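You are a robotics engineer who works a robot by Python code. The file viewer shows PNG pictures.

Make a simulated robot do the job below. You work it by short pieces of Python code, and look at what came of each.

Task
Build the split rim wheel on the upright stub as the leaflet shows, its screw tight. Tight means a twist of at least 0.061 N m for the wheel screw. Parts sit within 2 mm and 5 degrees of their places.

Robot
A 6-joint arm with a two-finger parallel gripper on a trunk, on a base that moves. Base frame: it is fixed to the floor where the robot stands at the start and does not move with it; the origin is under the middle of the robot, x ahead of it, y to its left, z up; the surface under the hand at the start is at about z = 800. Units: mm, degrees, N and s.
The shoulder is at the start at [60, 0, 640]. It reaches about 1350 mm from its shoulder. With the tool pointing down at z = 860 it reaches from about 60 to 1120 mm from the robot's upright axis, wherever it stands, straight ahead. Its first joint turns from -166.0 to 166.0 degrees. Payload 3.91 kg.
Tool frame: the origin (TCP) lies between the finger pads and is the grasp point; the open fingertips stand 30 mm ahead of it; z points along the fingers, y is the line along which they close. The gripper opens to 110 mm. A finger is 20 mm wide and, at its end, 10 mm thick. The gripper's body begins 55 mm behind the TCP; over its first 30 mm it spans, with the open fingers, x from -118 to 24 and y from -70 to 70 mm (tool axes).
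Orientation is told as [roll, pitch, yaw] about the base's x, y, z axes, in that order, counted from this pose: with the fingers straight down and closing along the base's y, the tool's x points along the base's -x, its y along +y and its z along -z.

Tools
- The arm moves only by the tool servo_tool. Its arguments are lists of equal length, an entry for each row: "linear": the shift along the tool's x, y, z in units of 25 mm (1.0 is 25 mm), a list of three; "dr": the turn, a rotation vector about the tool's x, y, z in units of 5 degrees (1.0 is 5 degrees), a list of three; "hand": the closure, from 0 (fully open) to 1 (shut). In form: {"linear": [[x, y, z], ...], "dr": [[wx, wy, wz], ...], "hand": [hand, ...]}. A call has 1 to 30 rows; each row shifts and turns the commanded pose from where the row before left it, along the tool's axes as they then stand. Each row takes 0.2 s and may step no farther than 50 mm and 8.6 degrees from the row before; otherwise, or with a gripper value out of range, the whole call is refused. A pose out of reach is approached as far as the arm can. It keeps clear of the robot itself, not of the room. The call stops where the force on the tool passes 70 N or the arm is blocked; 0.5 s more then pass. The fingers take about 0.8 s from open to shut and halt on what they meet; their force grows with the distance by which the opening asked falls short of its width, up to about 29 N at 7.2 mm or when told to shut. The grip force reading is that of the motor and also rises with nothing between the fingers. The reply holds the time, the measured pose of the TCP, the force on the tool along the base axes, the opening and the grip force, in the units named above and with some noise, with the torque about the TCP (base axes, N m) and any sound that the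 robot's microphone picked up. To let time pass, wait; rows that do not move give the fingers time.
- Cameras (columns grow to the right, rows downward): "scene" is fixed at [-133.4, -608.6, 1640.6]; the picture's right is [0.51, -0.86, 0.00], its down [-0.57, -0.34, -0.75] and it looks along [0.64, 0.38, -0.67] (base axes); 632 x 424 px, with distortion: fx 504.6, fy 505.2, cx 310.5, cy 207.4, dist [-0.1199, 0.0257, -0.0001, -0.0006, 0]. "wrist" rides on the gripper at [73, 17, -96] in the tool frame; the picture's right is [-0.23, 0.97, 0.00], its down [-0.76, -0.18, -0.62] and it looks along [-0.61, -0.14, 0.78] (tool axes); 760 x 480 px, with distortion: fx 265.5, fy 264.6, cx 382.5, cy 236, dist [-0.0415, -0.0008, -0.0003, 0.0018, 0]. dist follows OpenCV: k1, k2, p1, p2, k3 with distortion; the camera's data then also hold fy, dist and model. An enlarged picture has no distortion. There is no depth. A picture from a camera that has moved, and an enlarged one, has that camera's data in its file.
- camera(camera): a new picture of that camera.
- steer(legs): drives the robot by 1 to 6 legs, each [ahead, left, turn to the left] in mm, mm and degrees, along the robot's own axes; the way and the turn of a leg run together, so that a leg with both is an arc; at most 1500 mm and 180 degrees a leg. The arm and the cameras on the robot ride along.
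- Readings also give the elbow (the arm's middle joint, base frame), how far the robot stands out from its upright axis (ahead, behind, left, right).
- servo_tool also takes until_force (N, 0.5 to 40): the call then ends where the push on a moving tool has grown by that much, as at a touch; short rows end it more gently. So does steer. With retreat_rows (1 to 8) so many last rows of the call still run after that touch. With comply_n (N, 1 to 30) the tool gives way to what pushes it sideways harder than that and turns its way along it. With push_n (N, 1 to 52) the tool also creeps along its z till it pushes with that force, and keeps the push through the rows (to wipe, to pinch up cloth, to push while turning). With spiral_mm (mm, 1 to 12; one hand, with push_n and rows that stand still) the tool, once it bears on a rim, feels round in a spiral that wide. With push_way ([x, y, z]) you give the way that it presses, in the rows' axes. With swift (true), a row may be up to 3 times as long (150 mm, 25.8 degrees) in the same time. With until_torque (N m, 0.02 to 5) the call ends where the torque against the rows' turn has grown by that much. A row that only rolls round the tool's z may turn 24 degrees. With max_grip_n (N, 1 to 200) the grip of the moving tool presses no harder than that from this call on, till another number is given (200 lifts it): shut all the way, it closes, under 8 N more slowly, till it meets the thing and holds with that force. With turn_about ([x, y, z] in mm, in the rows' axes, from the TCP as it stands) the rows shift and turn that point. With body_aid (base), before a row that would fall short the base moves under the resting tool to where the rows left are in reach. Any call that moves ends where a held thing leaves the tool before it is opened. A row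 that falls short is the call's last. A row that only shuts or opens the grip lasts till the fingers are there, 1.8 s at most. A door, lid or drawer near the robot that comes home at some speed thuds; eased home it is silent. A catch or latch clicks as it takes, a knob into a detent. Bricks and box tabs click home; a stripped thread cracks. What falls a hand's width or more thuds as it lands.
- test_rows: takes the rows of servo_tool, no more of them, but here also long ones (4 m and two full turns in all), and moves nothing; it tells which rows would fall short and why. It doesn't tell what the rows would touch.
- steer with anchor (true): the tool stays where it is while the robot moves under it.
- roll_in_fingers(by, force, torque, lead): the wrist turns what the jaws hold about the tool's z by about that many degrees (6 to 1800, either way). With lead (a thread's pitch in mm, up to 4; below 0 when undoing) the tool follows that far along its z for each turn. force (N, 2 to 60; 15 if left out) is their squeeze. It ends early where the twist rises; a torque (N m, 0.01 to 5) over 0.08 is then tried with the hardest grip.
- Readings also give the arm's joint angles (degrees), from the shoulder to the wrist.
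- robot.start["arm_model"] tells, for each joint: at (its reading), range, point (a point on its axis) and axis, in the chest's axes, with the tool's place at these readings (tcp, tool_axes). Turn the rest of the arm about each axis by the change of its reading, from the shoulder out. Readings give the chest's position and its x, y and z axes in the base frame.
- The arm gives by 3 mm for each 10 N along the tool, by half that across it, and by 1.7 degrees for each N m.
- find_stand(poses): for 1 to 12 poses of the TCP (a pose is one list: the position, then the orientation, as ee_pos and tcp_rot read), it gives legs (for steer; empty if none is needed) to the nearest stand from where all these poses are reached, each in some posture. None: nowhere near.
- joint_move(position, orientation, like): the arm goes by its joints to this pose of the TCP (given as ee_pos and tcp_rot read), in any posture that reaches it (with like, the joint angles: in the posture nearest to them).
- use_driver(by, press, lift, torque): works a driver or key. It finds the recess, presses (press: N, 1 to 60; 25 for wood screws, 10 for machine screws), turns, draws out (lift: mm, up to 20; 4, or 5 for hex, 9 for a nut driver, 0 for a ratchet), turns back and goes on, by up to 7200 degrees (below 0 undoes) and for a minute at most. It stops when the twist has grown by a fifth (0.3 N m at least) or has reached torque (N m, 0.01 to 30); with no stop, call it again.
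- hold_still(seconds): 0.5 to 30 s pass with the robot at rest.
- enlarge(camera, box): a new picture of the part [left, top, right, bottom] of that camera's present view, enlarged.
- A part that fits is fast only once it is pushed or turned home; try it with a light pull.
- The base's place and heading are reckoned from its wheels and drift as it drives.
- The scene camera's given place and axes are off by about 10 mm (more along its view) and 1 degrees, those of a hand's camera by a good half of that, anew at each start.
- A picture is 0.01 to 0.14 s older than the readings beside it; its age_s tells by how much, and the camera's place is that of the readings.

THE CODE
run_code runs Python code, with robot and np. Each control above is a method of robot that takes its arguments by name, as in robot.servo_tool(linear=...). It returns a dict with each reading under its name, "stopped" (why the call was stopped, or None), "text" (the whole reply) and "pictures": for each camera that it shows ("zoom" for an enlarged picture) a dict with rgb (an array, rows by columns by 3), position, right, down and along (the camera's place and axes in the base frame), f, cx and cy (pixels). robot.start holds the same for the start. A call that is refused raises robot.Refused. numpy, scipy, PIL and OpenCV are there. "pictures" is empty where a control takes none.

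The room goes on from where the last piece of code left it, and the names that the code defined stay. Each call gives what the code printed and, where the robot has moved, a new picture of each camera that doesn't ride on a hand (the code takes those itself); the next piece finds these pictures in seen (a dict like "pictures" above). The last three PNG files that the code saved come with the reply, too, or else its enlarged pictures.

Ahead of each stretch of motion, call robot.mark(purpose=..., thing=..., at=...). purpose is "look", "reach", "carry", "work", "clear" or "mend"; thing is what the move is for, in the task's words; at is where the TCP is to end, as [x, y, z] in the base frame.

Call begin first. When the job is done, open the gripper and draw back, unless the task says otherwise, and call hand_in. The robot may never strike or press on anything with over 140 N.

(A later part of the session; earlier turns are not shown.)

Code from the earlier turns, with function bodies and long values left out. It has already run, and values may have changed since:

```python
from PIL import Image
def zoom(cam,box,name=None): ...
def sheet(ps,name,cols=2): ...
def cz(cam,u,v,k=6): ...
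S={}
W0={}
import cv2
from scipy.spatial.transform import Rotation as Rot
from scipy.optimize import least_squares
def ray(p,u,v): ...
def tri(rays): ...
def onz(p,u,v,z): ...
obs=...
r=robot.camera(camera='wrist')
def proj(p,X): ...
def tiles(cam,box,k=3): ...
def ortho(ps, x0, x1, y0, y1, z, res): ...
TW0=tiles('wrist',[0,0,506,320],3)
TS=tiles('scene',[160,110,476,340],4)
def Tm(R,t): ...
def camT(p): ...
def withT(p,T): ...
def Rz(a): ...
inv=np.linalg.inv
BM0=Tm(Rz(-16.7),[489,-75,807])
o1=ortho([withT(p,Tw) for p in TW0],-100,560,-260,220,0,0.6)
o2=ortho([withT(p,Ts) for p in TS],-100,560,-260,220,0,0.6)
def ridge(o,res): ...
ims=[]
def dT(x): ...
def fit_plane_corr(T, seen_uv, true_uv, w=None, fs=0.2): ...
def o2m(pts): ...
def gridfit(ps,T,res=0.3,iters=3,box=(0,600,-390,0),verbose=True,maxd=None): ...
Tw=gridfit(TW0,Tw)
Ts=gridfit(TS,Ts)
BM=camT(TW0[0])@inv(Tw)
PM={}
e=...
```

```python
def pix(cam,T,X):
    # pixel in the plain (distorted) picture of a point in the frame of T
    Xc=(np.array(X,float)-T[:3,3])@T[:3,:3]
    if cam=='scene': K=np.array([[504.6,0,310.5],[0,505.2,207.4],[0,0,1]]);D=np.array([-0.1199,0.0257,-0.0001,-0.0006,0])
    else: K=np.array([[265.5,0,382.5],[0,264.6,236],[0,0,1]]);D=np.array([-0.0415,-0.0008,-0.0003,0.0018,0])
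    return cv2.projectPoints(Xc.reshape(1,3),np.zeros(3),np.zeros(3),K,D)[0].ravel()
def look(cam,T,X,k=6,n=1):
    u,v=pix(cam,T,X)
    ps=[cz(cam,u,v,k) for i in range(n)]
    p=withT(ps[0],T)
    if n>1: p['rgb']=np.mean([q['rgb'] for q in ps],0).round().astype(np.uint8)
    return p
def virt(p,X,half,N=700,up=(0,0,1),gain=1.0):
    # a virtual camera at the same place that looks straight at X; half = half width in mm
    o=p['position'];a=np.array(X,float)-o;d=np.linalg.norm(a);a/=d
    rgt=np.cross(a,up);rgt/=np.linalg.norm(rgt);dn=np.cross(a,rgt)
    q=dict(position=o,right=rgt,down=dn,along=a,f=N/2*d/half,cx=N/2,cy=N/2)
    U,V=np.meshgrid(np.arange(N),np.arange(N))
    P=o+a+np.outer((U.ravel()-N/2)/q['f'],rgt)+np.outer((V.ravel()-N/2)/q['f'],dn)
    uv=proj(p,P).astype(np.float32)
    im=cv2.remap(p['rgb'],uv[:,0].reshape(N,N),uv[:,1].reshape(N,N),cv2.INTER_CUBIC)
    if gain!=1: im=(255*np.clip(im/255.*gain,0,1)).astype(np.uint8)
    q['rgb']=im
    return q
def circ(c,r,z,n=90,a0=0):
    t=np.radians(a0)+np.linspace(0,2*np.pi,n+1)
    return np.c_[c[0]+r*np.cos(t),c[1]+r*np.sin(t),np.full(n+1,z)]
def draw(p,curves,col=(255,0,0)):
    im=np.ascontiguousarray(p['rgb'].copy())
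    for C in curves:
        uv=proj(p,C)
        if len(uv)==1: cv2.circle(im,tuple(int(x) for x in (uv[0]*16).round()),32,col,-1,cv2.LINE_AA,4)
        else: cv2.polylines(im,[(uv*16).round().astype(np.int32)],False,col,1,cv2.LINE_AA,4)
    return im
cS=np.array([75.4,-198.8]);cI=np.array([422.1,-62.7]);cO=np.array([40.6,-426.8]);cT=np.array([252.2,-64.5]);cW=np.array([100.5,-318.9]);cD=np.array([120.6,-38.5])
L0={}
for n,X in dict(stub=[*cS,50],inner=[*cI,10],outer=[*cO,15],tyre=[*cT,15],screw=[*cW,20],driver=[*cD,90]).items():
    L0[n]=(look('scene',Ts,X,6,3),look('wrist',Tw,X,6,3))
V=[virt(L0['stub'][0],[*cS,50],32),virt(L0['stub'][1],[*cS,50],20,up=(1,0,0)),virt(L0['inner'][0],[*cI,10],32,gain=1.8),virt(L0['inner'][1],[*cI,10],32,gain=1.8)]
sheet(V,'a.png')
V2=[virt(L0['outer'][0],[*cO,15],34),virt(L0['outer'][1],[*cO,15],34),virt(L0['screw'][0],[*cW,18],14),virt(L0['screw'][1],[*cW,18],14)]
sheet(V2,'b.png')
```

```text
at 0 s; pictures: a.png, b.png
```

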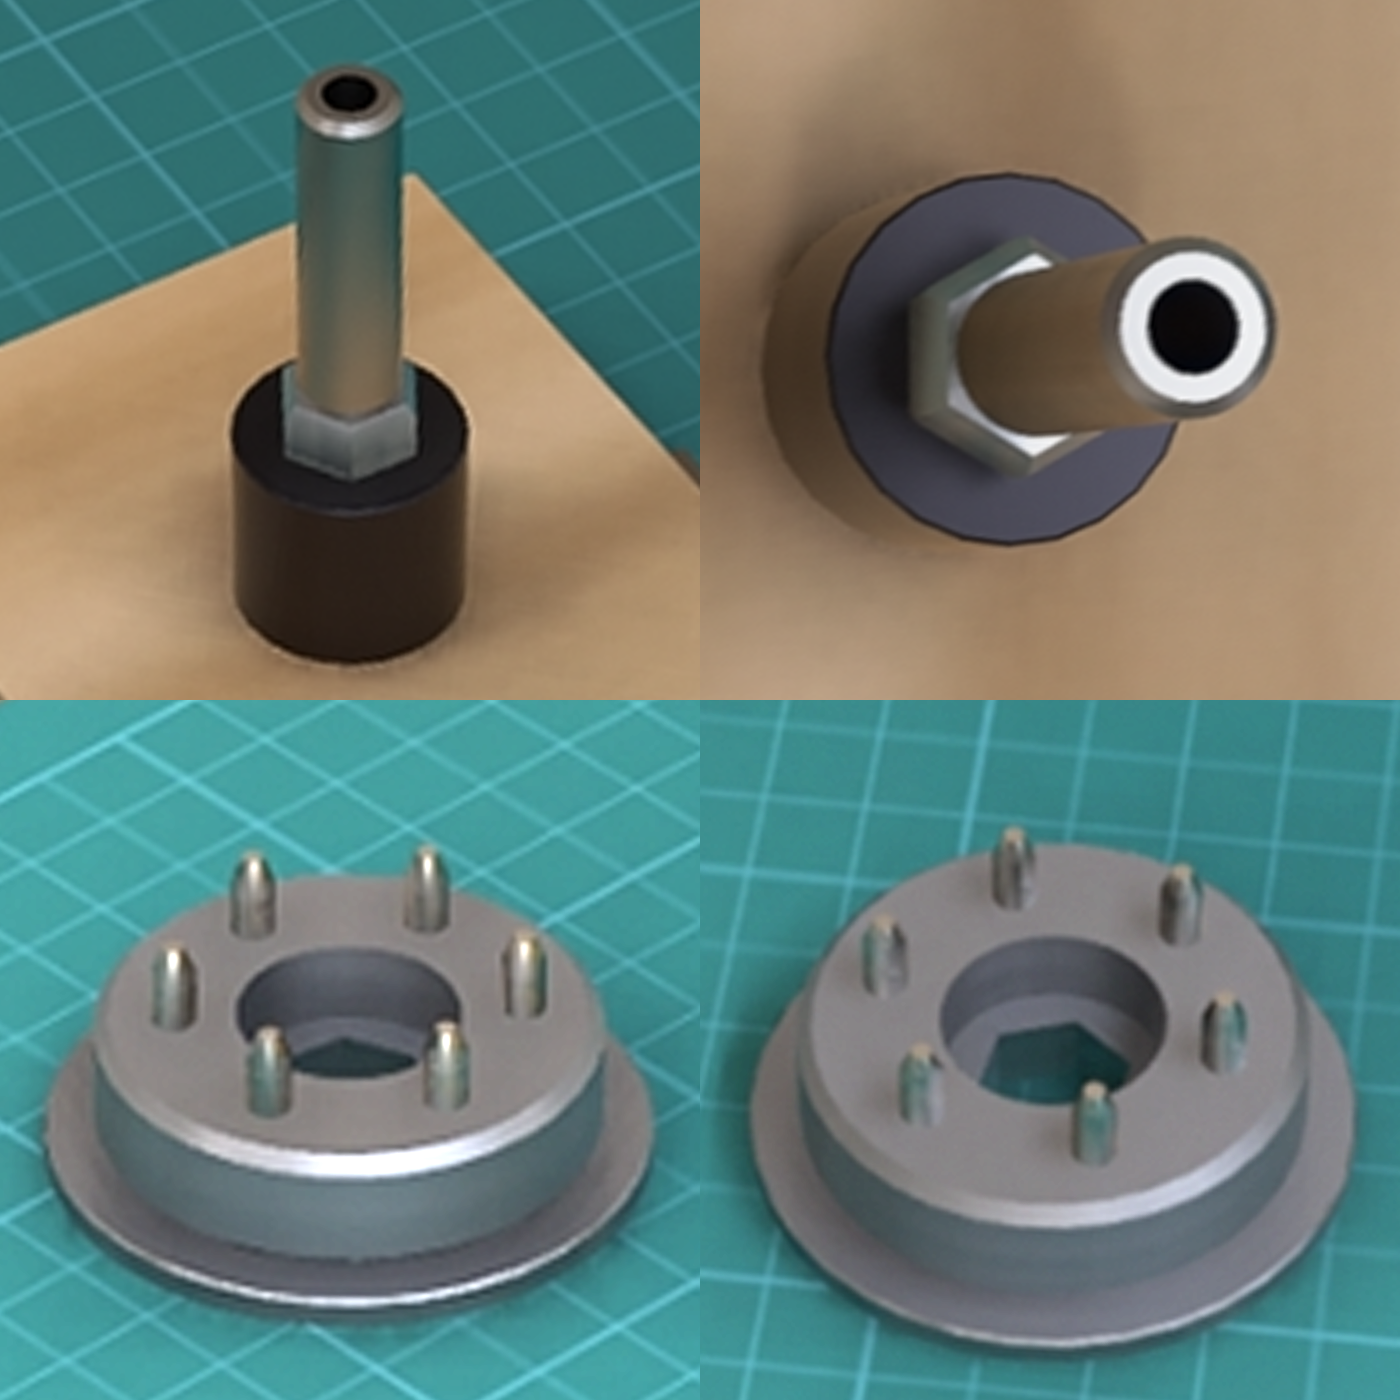

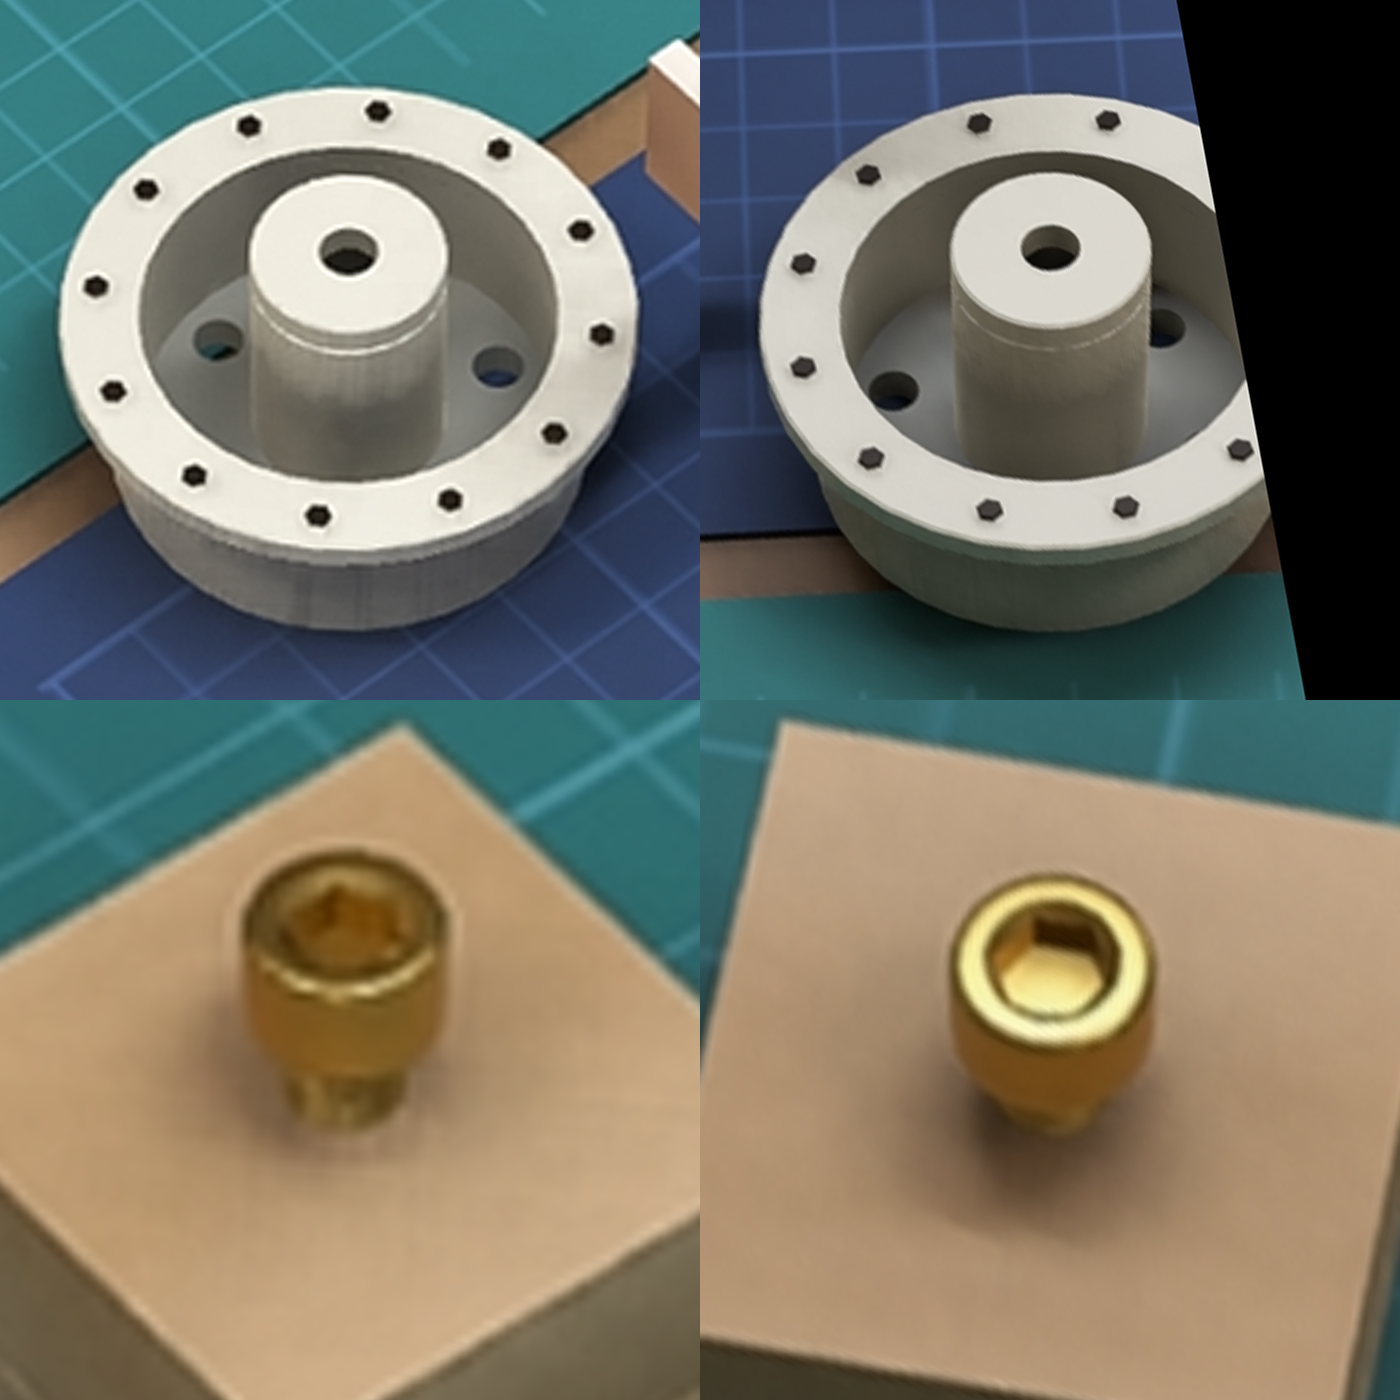

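```python
def pol(X,c): d=np.array(X[:2])-c; return (round(float(np.hypot(*d)),2),round(float(np.degrees(np.arctan2(d[1],d[0]))),1))
def onaxis(p,u,v,c,r=0):
    # height at which the ray meets the upright cylinder (near side) or passes the axis
    o,d=ray(p,u,v);dh=np.linalg.norm(d[:2]);e=d[:2]/dh
    s=(np.array(c)-o[:2])@e;lat=e[0]*(c[1]-o[1])-e[1]*(c[0]-o[0])
    if r: s-=np.sign(r)*np.sqrt(max(r*r-lat*lat,0))
    return round(float(o[2]+d[2]*s/dh),2),round(float(lat),2)
print('stub top',tri([ray(V[0],349,93),ray(V[1],1193-700,327)]))
print('collar top',tri([ray(V[0],350,433),ray(V[1],1009-700,360)]))
print('collar r',onaxis(V[0],231,433,cS),onaxis(V[0],469,433,cS),'shaft',onaxis(V[0],297,250,cS),onaxis(V[0],403,250,cS))
for uv in [(285,457),(352,480),(417,455)]: print('hex base',pol(onz(V[0],*uv,39.3),cS))
for uv in [(910-700,300),(911-700,416)]: print('hex base w',pol(onz(V[1],*uv,39.3),cS))
print('hex top',onaxis(V[0],352,423,cS,6),onaxis(V[0],352,440,cS,7))
for uv in [(1035-700,253),(947-700,305),(947-700,404),(1035-700,457)]: print('hex top w',pol(onz(V[1],*uv,45.3),cS))
# inner pins
ps=[(253,853),(428,847),(525,932),(447,1025),(270,1030),(174,946)]
pw=[(883,918),(1014,831),(1182,869),(1225,996),(1094,1087),(921,1048)]
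for sh in range(6):
    out=[tri([ray(V[2],a[0],a[1]-700),ray(V[3],b[0]-700,b[1]-700)]) for a,b in zip(ps,pw[sh:]+pw[:sh])]
    if max(o[1][0] for o in out)<1.5:
        PI=np.array([o[0] for o in out]);c=PI.mean(0);print('pins',c,[pol(x,c[:2]) for x in PI])
print('inner top',tri([ray(V[2],349,1012-700),ray(V[3],1053-700,1021-700)]))
print('hex corner',tri([ray(V[2],348,1037-700),ray(V[3],1000-700,1035-700)]))
for uv in [(1000,1035),(1076,1021),(1126,1062)]: print('inner hex',pol(onz(V[3],uv[0]-700,uv[1]-700,6),cI))
print('flange',onaxis(V[2],47,1125-700,cI),onaxis(V[2],654,1125-700,cI),'barrel',onaxis(V[2],95,1060-700,cI),onaxis(V[2],606,1060-700,cI),'bore',onaxis(V[2],237,1012-700,cI))
print('flange z',onaxis(V[2],350,1302-700,cI,27.6),onaxis(V[2],350,1318-700,cI,27.6),'barrel z',onaxis(V[2],350,1260-700,cI,23.2),onaxis(V[2],350,1176-700,cI,23.2))
# outer
print('outer top',tri([ray(V2[0],348,250),ray(V2[1],1050-700,247)]))
print('flange',onaxis(V2[0],59,318,cO),onaxis(V2[0],639,318,cO),'hub',onaxis(V2[0],249,252,cO),onaxis(V2[0],448,252,cO),'dish',onaxis(V2[0],139,315,cO),'hole',onaxis(V2[0],319,250,cO))
print('fl z',onaxis(V2[0],350,550,cO,28),onaxis(V2[0],350,565,cO,28),'bottom',onaxis(V2[0],350,631,cO,23.2))
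bs=[(378,110),(499,149),(581,230),(602,334),(554,433),(450,499),(318,515),(194,476),(113,391),(96,286),(146,189),(249,126)]
B=np.array([onz(V2[0],*b,21.5) for b in bs]);print(B.mean(0),[pol(x,B.mean(0)[:2]) for x in B])
print('hole',tri([ray(V2[0],497,366),ray(V2[1],893-700,391)]))
for z in (2,3,4,5,6,10,12,14):
    print(z,[pol(onz(V2[0],*b,z),cO) for b in [(217,340),(497,366)]],[pol(onz(V2[1],*b,z),cO) for b in [(193,391),(461,328)]])
print('screw',tri([ray(V2[2],346,920-700),ray(V2[3],1054-700,960-700)]))
print(onaxis(V2[2],241,930-700,cW),onaxis(V2[2],451,930-700,cW),onaxis(V2[2],346,1078-700,cW,4.2),onaxis(V2[2],346,1132-700,cW,2.5),onaxis(V2[2],284,1085-700,cW))
```

```text
stub top (array([  75.29, -198.8 ,   81.98]), [np.float64(0.0), np.float64(0.0)])
collar top (array([  75.29, -198.88,   39.52]), [np.float64(0.1), np.float64(0.1)])
collar r (39.56, -10.95) (39.56, 10.95) shaft (62.6, -4.81) (62.6, 4.81)
hex base (6.7, 175.5)
hex base (6.07, -119.8)
hex base (6.75, -55.9)
hex base w (6.72, 60.5)
hex base w (6.74, 121.1)
hex top (46.52, 0.18) (45.33, 0.18)
hex top w (5.82, -2.4)
hex top w (5.68, 61.1)
hex top w (5.79, 120.9)
hex top w (6.0, -177.7)
pins [421.77 -63.02  22.91] [(16.06, 80.4), (15.95, 20.3), (15.96, -40.0), (16.04, -99.7), (15.95, -159.7), (15.94, 140.0)]
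inner top (array([421.61, -63.05,  14.65]), [np.float64(0.1), np.float64(0.1)])
hex corner (array([426.66, -57.46,   6.37]), [np.float64(0.1), np.float64(0.1)])
inner hex (7.13, 47.8)
inner hex (7.56, -11.3)
inner hex (7.31, -66.1)
flange (2.0, -27.79) (2.0, 27.88) barrel (9.22, -23.32) (9.22, 23.41) bore (14.35, -10.31)
flange z (1.9, 0.0) (0.09, -0.0) barrel z (3.35, -0.0) (12.79, -0.0)
outer top (array([  40.55, -426.64,   30.98]), [np.float64(0.1), np.float64(0.1)])
flange (21.92, -28.12) (21.89, 27.93) hub (30.94, -9.69) (30.93, 9.4) dish (21.58, -20.39) hole (31.07, -2.97)
fl z (20.74, 0.0) (18.29, -0.0) bottom (0.55, 0.0)
[  40.46 -426.72   21.5 ] [(24.7, 43.2), (24.59, 13.2), (24.62, -16.7), (24.64, -46.8), (24.6, -76.8), (24.53, -106.7), (24.59, -136.8), (24.7, -166.6), (24.62, 163.3), (24.6, 133.2), (24.63, 103.2), (24.55, 73.3)]
hole (array([  55.86, -431.24,    3.83]), [np.float64(0.1), np.float64(0.1)])
2 [(17.08, 100.3), (16.42, -12.0)] [(16.42, -21.1), (17.14, -134.0)]
3 [(16.6, 102.2), (16.07, -14.3)] [(16.17, -18.5), (16.53, -135.7)]
4 [(16.14, 104.3), (15.74, -16.7)] [(15.95, -15.9), (15.93, -137.6)]
5 [(15.7, 106.4), (15.45, -19.2)] [(15.76, -13.2), (15.36, -139.6)]
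6 [(15.29, 108.7), (15.18, -21.8)] [(15.61, -10.4), (14.8, -141.7)]
10 [(13.92, 119.2), (14.46, -32.9)] [(15.39, 1.0), (12.83, -152.0)]
12 [(13.43, 125.1), (14.32, -38.8)] [(15.51, 6.7), (12.03, -158.3)]
14 [(13.09, 131.4), (14.33, -44.8)] [(15.78, 12.3), (11.4, -165.4)]
screw (array([ 100.34, -318.83,   25.78]), [np.float64(0.0), np.float64(0.0)])
(25.18, -4.34) (25.18, 4.02) (21.01, -0.16) (15.87, -0.16) (15.91, -2.64)
at 0 s; pictures: none, as the robot has not moved
```

```python
cS=np.array([75.3,-198.85]);cI=np.array([421.75,-63.03]);cO=np.array([40.5,-426.7]);cW=np.array([100.35,-318.83])
def poseT(r):
    R=Rot.from_euler('xyz',r['tcp_rot'],degrees=True).as_matrix()@np.diag([-1,1,-1.])
    return Tm(R,r['ee_pos'])
T0=poseT(robot.start)
print(robot.start['ee_pos'],robot.start['tcp_rot'])
EC0=inv(T0)@camT(TW0[0]);print(np.round(EC0,4).tolist())
MT=inv(BM)@T0
def tp(T,x): return (T@np.r_[x,1])[:3]
F=[]
for s in (-1,1):
    X=tp(MT,[0,60*s,15])
    F.append(virt(look('scene',Ts,X,6,2),X,35));F.append(virt(look('wrist',Tw,X,2.5,2),X,35))
sheet(F,'a.png')
g=zoom('scene',[160,0,340,125]);cab1=look('scene',Ts,[480,-210,60],3.5);cab2=look('wrist',Tw,[450,-200,40],4)
sheet([g,cab1,cab2],'b.png')
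```

```text
[570.4, -1.2, 1118.7] [0.1, 0.2, 0.0]
[[-0.2276, -0.76, -0.6087, 73.6336], [0.9738, -0.1761, -0.1442, 17.7666], [0.0024, -0.6256, 0.7802, -95.4127], [0.0, 0.0, 0.0, 1.0]]
at 0 s; pictures: a.png, b.png
```

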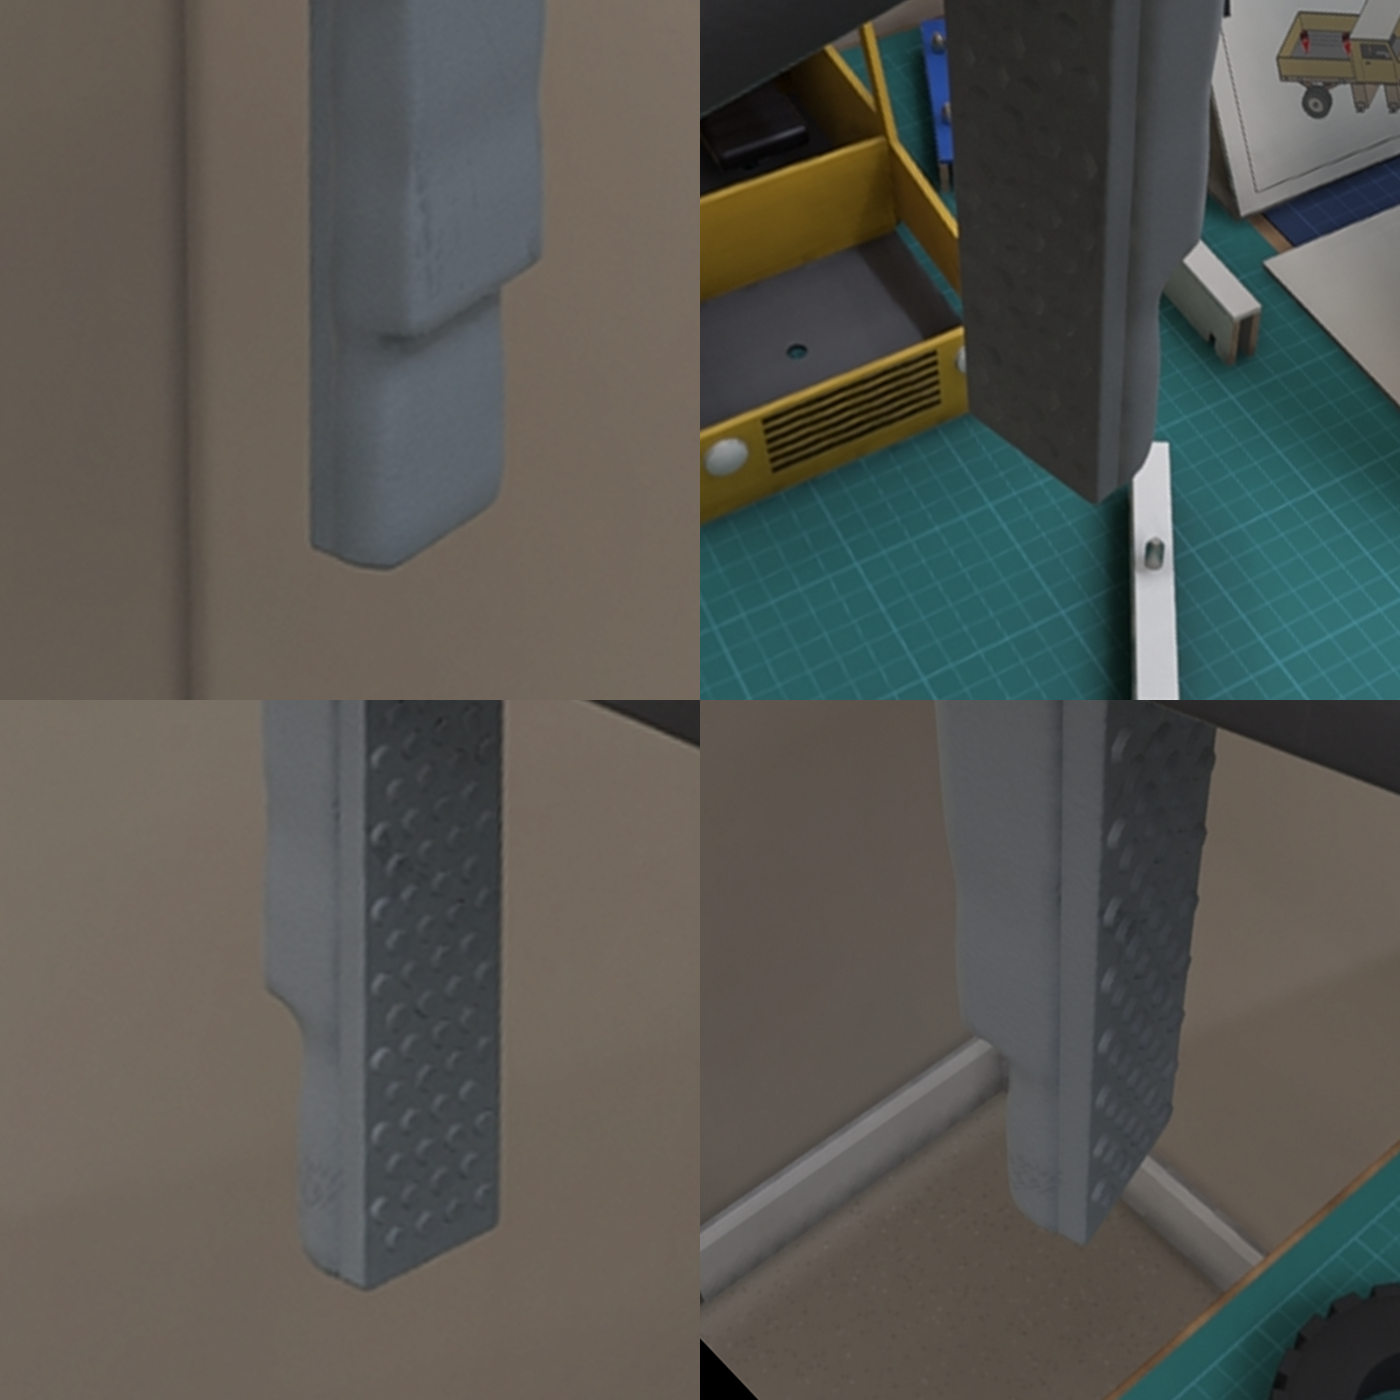

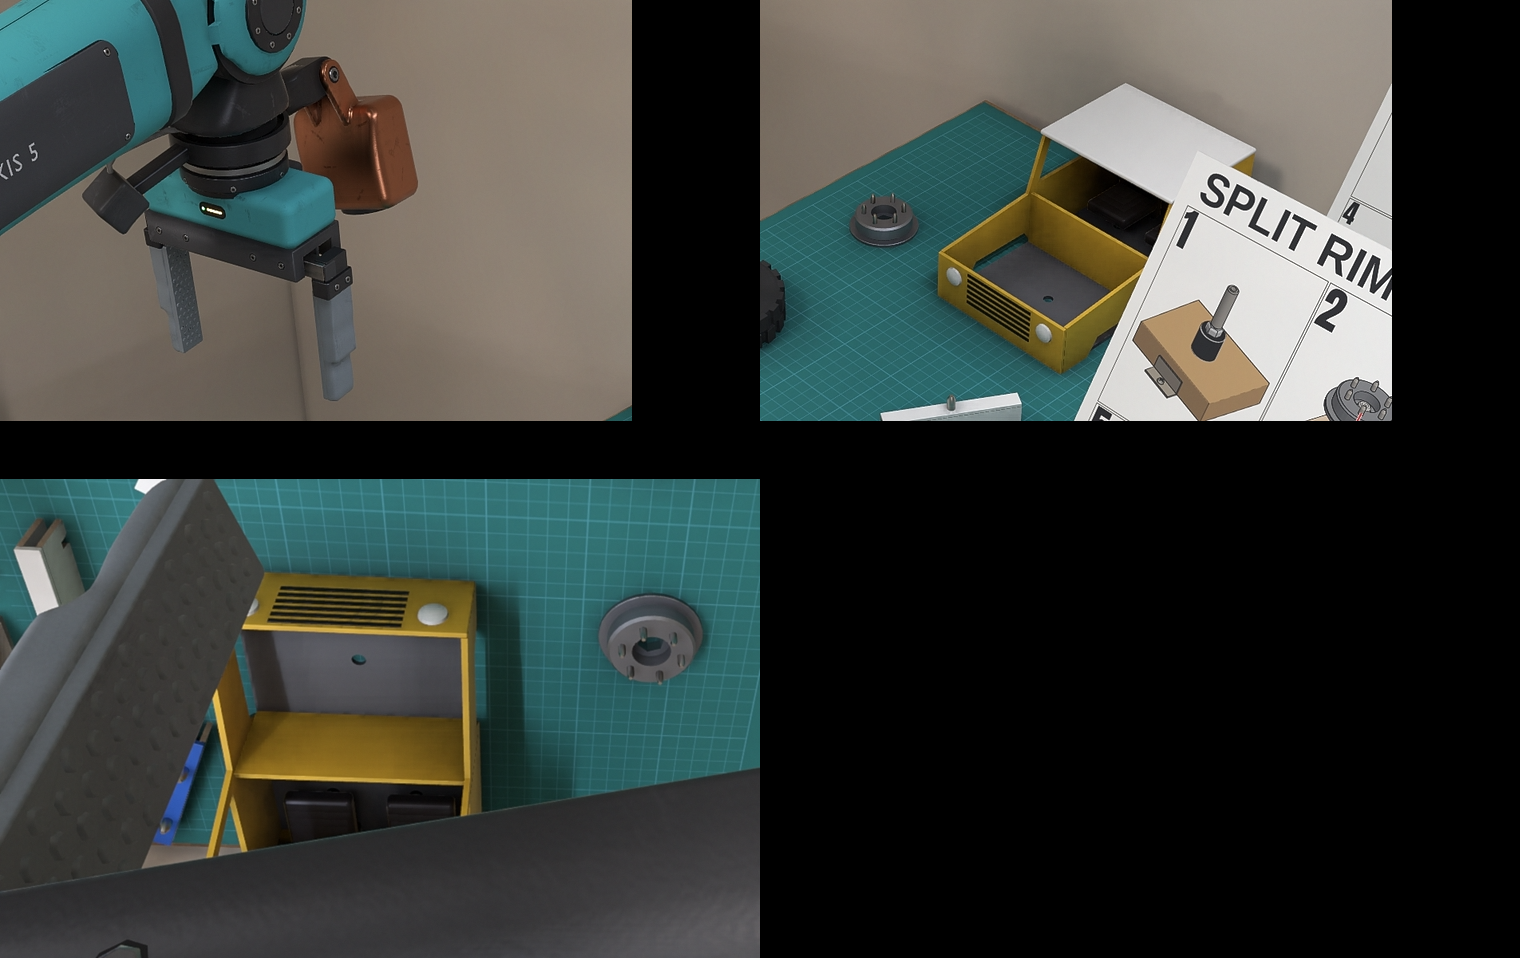

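```python
A1=tri([ray(F[0],311,546),ray(F[1],1098-700,505)]);A2=tri([ray(F[2],366,1290-700),ray(F[3],1087-700,1244-700)]);A3=tri([ray(F[2],498,1226-700),ray(F[3],1169-700,1118-700)])
for A in (A1,A2,A3): print(A,tp(inv(MT),A[0]))
print(np.linalg.norm(A1[0]-A2[0]),np.linalg.norm(A3[0]-A2[0]))
print('cab',tri([ray(cab1,939-760,253),ray(cab2,468,636-479)]),tri([ray(cab1,1030-760,193),ray(cab2,470,783-479)]))
o,d=ray(cab1,1042-760,132);print('roof',o+d*(-142-o[1])/d[1])
o,d=ray(cab1,1126-760,84);print('roof',o+d*(-142-o[1])/d[1])
# leaflet top-left corner
def wray(T,u,v):
    K=np.array([[265.5,0,382.5],[0,264.6,236],[0,0,1]]);D=np.array([-0.0415,-0.0008,-0.0003,0.0018,0])
    x=cv2.undistortPoints(np.array([[[u,v]]],float),K,D).ravel();d=T[:3,:3]@np.r_[x,1];return T[:3,3],d/np.linalg.norm(d)
X=tri([ray(cab1,1198-760,152),wray(Tw,243/2,686/2)]);print('leaflet top',X,tp(BM,X[0]))
```

```text
(array([ 144.46, -163.51,  288.96]), [np.float64(0.0), np.float64(0.0)]) [  6.59 -60.69  34.68]
(array([112.64, -56.22, 288.75]), [np.float64(0.0), np.float64(0.0)]) [ 6.15 51.21 36.58]
(array([131.28, -50.18, 288.1 ]), [np.float64(0.0), np.float64(0.0)]) [-13.44  51.62  37.07]
111.91757536072916 19.605010261448736
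cab (array([ 393.  , -155.78,   39.9 ]), [np.float64(0.7), np.float64(0.7)]) (array([ 491.58, -156.43,   47.47]), [np.float64(0.7), np.float64(0.7)])
roof [ 517.17 -142.     84.58]
roof [ 616.05 -142.     85.61]
leaflet top (array([ 359.87, -398.46,  263.28]), [np.float64(0.1), np.float64(0.1)]) [ 702.39 -349.17 1062.72]
at 0 s; pictures: none, as the robot has not moved
```

```python
tipM=(A1[0]+A2[0])/2+(A3[0]-A2[0])/2
BM=Tm(Rz(-16.9),[0,0,0]);BM[:3,3]=tp(T0,[0,0,30])-BM[:3,:3]@tipM
print(BM[:3,3])
EC=inv(T0)@BM@Tw
CAL=[(T0,Tw)]
cur=dict(r=robot.start,T=T0,hand=0.0)
D0=np.diag([-1,1,-1.])
def Ry(yaw): return Rz(yaw)@D0
def B(c,z): return tp(BM,[c[0],c[1],z])
def hd(w): return float(np.clip(1-w/110.,0,1))
def upd(r,show=True):
    cur['r']=r;cur['T']=poseT(r)
    if show: print('t',r['t'],'pos',r['ee_pos'],'rot',r['tcp_rot'],'F',r['contact_force'],'M',r['torque'],'w',r['grip_width'],'gf',r['grasp_force'],'stop',r['stopped'])
    return r
def rows_from(T,poses):
    lin=[];dr=[];Tp=T
    for Tn in poses:
        d=inv(Tp)@Tn
        lin.append((d[:3,3]/25).tolist());dr.append((Rot.from_matrix(d[:3,:3]).as_rotvec(degrees=True)/5).tolist());Tp=Tn
    return lin,dr
def curve(pts,rad):
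    pts=[np.array(p,float) for p in pts];out=[pts[0]]
    for i in range(1,len(pts)-1):
        a,b,c=pts[i-1:i+2]
        la=np.linalg.norm(a-b);lc=np.linalg.norm(c-b)
        ra=min(rad,la*(0.7 if i==1 else 0.5));rc=min(rad,lc*(0.9 if i==len(pts)-2 else 0.5))
        p0=b+(a-b)/la*ra;p2=b+(c-b)/lc*rc
        for t in np.linspace(0,1,20): out.append((1-t)**2*p0+2*t*(1-t)*b+t*t*p2)
    out.append(pts[-1]);return np.array(out)
def plan(pts,R=None,hand=None,step=40,rad=60,rot=(0,1),hspan=(0,1),nmin=2,T=None):
    T=cur['T'] if T is None else T
    C=curve([T[:3,3]]+list(pts),rad);s=np.r_[0,np.cumsum(np.linalg.norm(np.diff(C,axis=0),axis=1))]
    R=T[:3,:3] if R is None else R
    rv=Rot.from_matrix(T[:3,:3].T@R).as_rotvec()
    n=max(nmin,int(np.ceil(s[-1]/step*1.35)),int(np.ceil(np.degrees(np.linalg.norm(rv))/7.5*1.35/(rot[1]-rot[0]))))
    tt=(np.arange(n)+.5)/n;v=np.minimum(1,np.minimum(tt,1-tt)/0.25);f=np.cumsum(v)/v.sum()
    poses=[];hs=[];h0=cur['hand'];h1=h0 if hand is None else hand
    for x in f:
        p=[np.interp(x*s[-1],s,C[:,k]) for k in range(3)]
        a=np.clip((x-rot[0])/(rot[1]-rot[0]),0,1);b=np.clip((x-hspan[0])/(hspan[1]-hspan[0]),0,1)
        poses.append(Tm(T[:3,:3]@Rot.from_rotvec(rv*a).as_matrix(),p));hs.append(float(np.clip(h0+(h1-h0)*b,0,1)))
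    return poses,hs
def run(poses,hs,T=None,**kw):
    lin,dr=rows_from(cur['T'] if T is None else T,poses)
    r=robot.servo_tool(linear=lin,dr=dr,hand=hs,**kw)
    cur['hand']=hs[-1];cur['cmd']=poses[-1]
    return upd(r)
tgt=B(cI,33.5+45)
robot.mark(purpose='reach',thing='inner rim half',at=B(cI,33.5).tolist())
P,H=plan([tgt+[-25,5,60],tgt],Ry(3.3),hd(72),rad=120)
lin,dr=rows_from(cur['T'],P);print(len(P),robot.test_rows(linear=lin,dr=dr,hand=H)['text'])
print(tgt);r=run(P,H);print(r['text'])
```

```text
[469.44 141.16 800.17]
13 every row is in reach
[854.65 -41.75 878.67]
t 4.0 pos [853.6, -40.8, 881.0] rot [0.2, -0.2, 3.1] F [0.6, -0.7, -0.4] M [-0.01, 0.0, -0.02] w 71.0 gf 0.2 stop None
t: 4.0
ee_pos: [853.6, -40.8, 881.0]
tcp_rot: [0.2, -0.2, 3.1]
contact_force: [0.6, -0.7, -0.4]
torque: [-0.01, 0.0, -0.02]
grip_width: 71.0
grasp_force: 0.2
joint angles: [3.0, 20.2, 0.0, 84.0, 0.2, 75.4, -6.2]
elbow: [308.5, -13.2, 1181.8]
joints allow a turn about the tool's z of: [170.0, -160.0]
robot x, y, heading: [-2.0, 1.4, -0.2]
stands out: [979.0, 305.0, 305.0, 305.0]
chest position: [62.7, -0.6, 639.2]
chest axes: [[1.0, 0.0, -0.0046], [0.0, 1.0, 0.0002], [0.0046, -0.0002, 1.0]]
at 4 s; pictures: scene
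```

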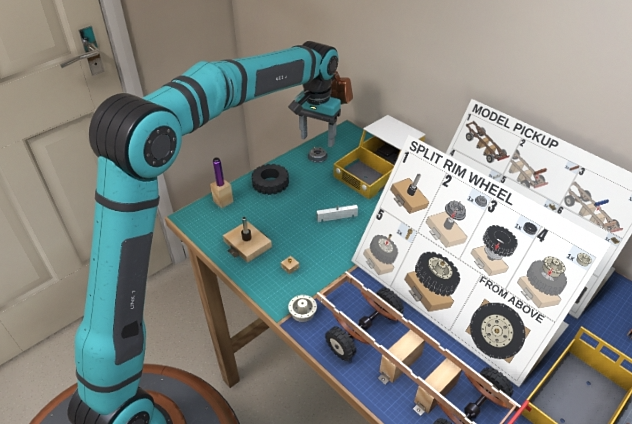

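```python
def rpy(T): return Rot.from_matrix(T[:3,:3]@D0).as_euler('xyz',degrees=True)
def locate(box=None,maxd=None,keep=True):
    tl=tiles('wrist',[0,0,760,300],2)
    T=inv(BM)@cur['T']@EC
    c=T[:3,3]
    if box is None:
        rr=1.2*c[2]
        box=(max(0,int((c[0]-rr)//10*10)),min(600,int((c[0]+1.3*rr)//10*10)),max(-390,int((c[1]-rr)//10*10)),min(0,int((c[1]+rr)//10*10)))
    T=gridfit(tl,T,res=0.25,box=box,maxd=maxd)
    Tv=BM@T@inv(EC)
    print('seen tcp',Tv[:3,3],rpy(Tv),'| read',cur['T'][:3,3],rpy(cur['T']),'| diff',Tv[:3,3]-cur['T'][:3,3])
    Tc=camT(tl[0])@inv(EC0);print('by camera data',Tc[:3,3],rpy(Tc))
    if keep: CAL.append((cur['T'],T,camT(tl[0])))
    cur['W']=T;cur['tl']=tl;cur['V']=Tv
    return T
T1=locate()
Image.fromarray(robot.camera(camera='wrist')['pictures']['wrist']['rgb']).save('c.png')
MT=T1@inv(EC)
def fing(MT,w):
    out=[]
    for s in (-1,1):
        y=s*(w/2+0.9)
        out.append(np.array([tp(MT,x) for x in ([10,y,0],[10,y,30],[-10,y,30],[-10,y,0])]))
    return out
F=[];ims=[]
for s in (-1,1):
    X=tp(MT,[0,38*s,22])
    F.append(virt(look('scene',Ts,X,6,2),X,25));F.append(virt(look('wrist',T1,X,4,2),X,25))
sheet([draw(p,fing(MT,71)) for p in F],'a.png')
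pI=look('wrist',T1,[*cI,10],3.5,2);vI=virt(pI,[*cI,10],34,N=1000,gain=1.6)
def inner_model(c,z,a):
    return [circ(c,28,z+2),circ(c,10.2,z+14.5),circ(c,7.4,z+6.3,6,a+30)]+[x[None] for x in circ(c,16,z+23,6,a)]
Image.fromarray(draw(vI,inner_model(cI,0,20.2))).save('b.png')
```

```text
grid 304 med err 0.042 90% 0.156
seen tcp [854.32 -41.98 881.24] [ 0.24 -0.01  3.15] | read [853.6 -40.8 881. ] [ 0.2 -0.2  3.1] | diff [ 0.72 -1.18  0.24]
by camera data [854.66 -42.59 881.97] [0.34 0.01 3.18]
at 4 s; pictures: c.png, a.png, b.png
```

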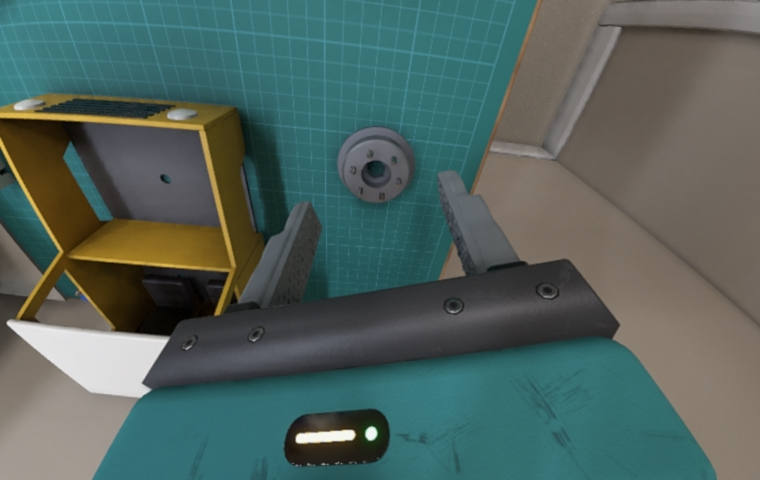

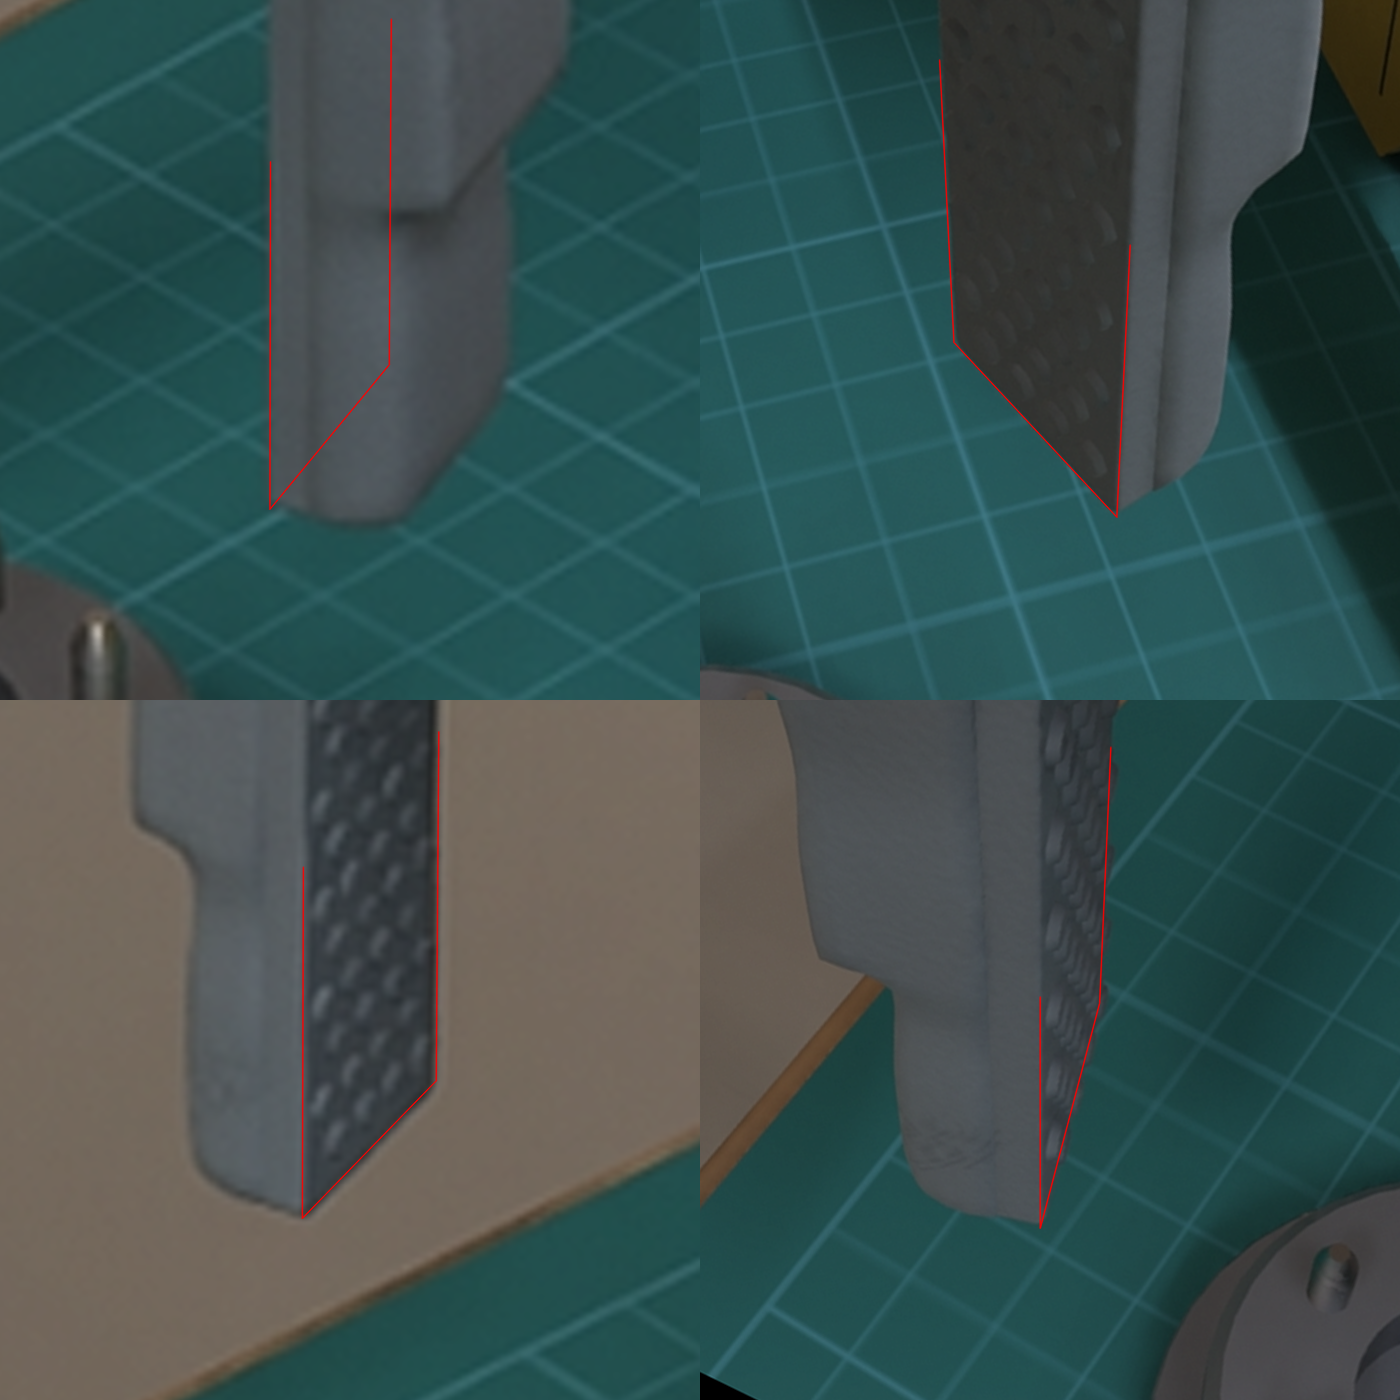

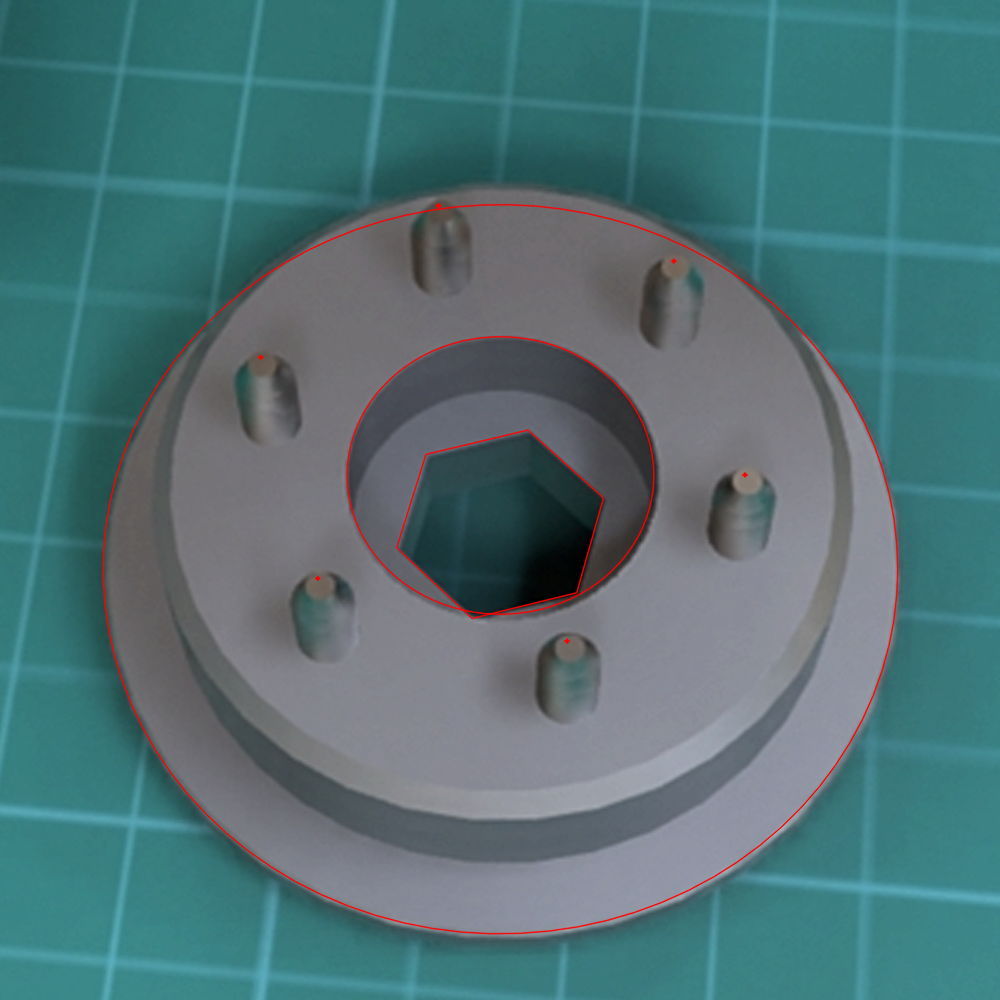

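```python
cI=np.array([421.55,-63.08])
tgt=B(cI,34.2)
P,H=plan([tgt],Ry(3.3),hd(62),step=20,T=cur['V'])
print(tgt);r=run(P,H,T=cur['V'])
T1=locate()
```

```text
[854.44 -41.74 834.37]
t 5.1 pos [854.2, -40.5, 833.8] rot [-0.1, 0.0, 3.3] F [0.7, -0.6, -0.2] M [0.0, 0.02, 0.03] w 63.9 gf 0.0 stop None
grid 173 med err 0.039 90% 0.157
seen tcp [853.96 -41.89 834.17] [-0.07  0.01  3.31] | read [854.2 -40.5 833.8] [-0.1  0.   3.3] | diff [-0.24 -1.39  0.37]
by camera data [855.72 -42.01 834.28] [-0.05  0.02  3.35]
at 5 s; pictures: scene, 107_zoom.png, 108_zoom.png, 109_zoom.png
```

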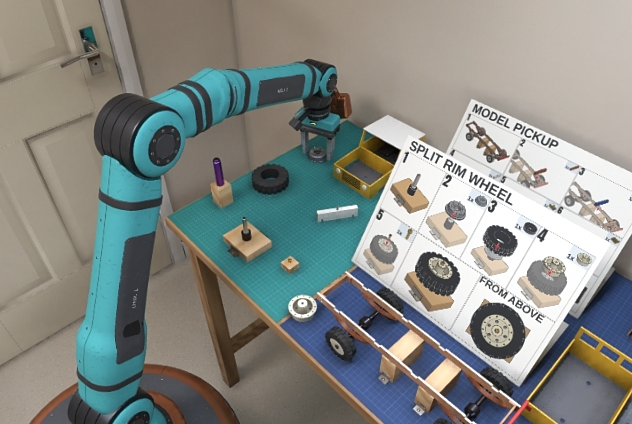

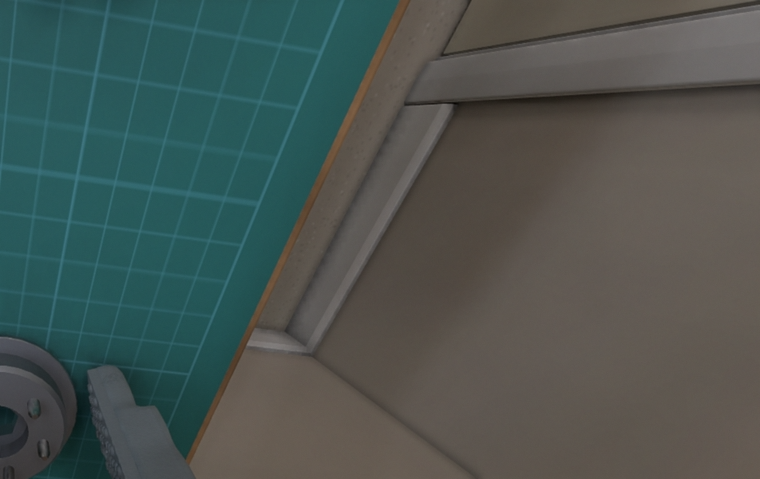

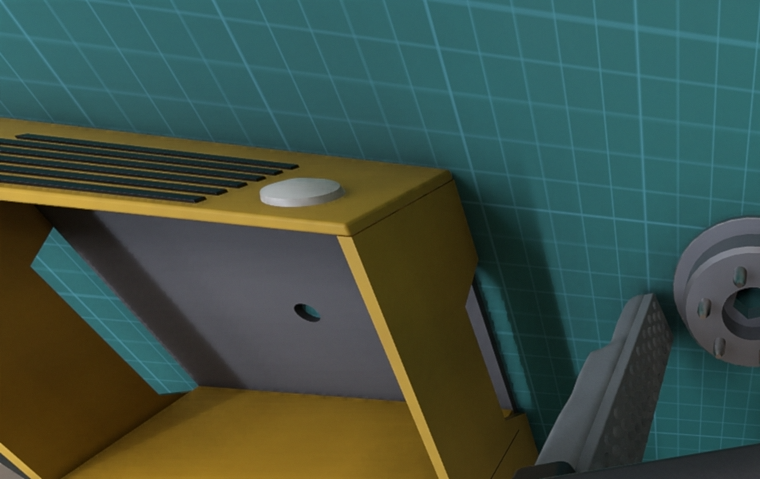

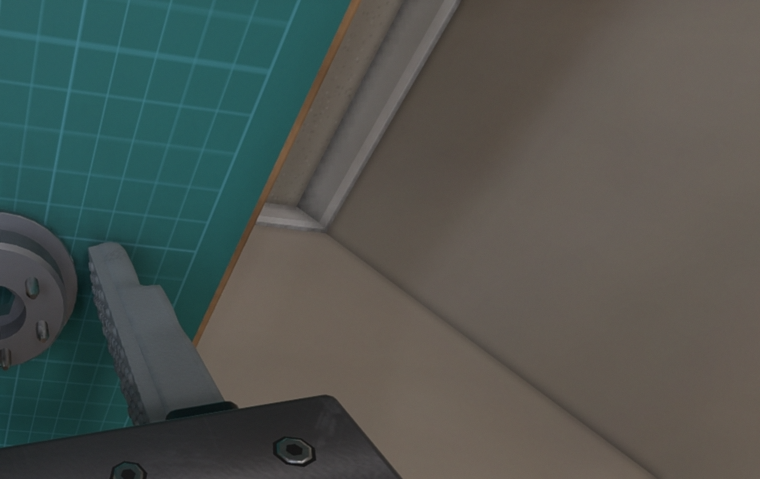

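```python
def grip(w,**kw):
    r=robot.servo_tool(linear=[[0,0,0]],dr=[[0,0,0]],hand=[hd(w)],**kw);cur['hand']=hd(w);return upd(r)
r=grip(0,max_grip_n=24)
T1=locate()
pI=look('wrist',T1,[*cI,10],3,2);vI=virt(pI,[*cI,10],36,N=800,gain=1.6)
vS=virt(look('scene',Ts,[*cI,10],6,2),[*cI,10],36,N=800,gain=1.6)
def inner_model(c,z,a):
    return [circ(c,28,z+2),circ(c,10.2,z+14.3),circ(c,7.4,z+6.3,6,a+30)]+[x[None] for x in circ(c,16,z+22.4,6,a)]
sheet([draw(v,inner_model(cI,0,20.2)) for v in (vI,vS)],'a.png')
```

```text
t 6.5 pos [854.4, -40.5, 834.2] rot [-0.5, -0.2, 3.4] F [-0.1, -0.6, -0.1] M [0.07, 0.05, 0.01] w 45.4 gf 22.6 stop None
grid 170 med err 0.039 90% 0.155
seen tcp [854.2  -41.61 834.4 ] [-0.43 -0.06  3.33] | read [854.4 -40.5 834.2] [-0.5 -0.2  3.4] | diff [-0.2  -1.11  0.2 ]
by camera data [854.96 -41.13 834.45] [-0.32 -0.05  3.37]
at 6 s; pictures: scene, a.png
```

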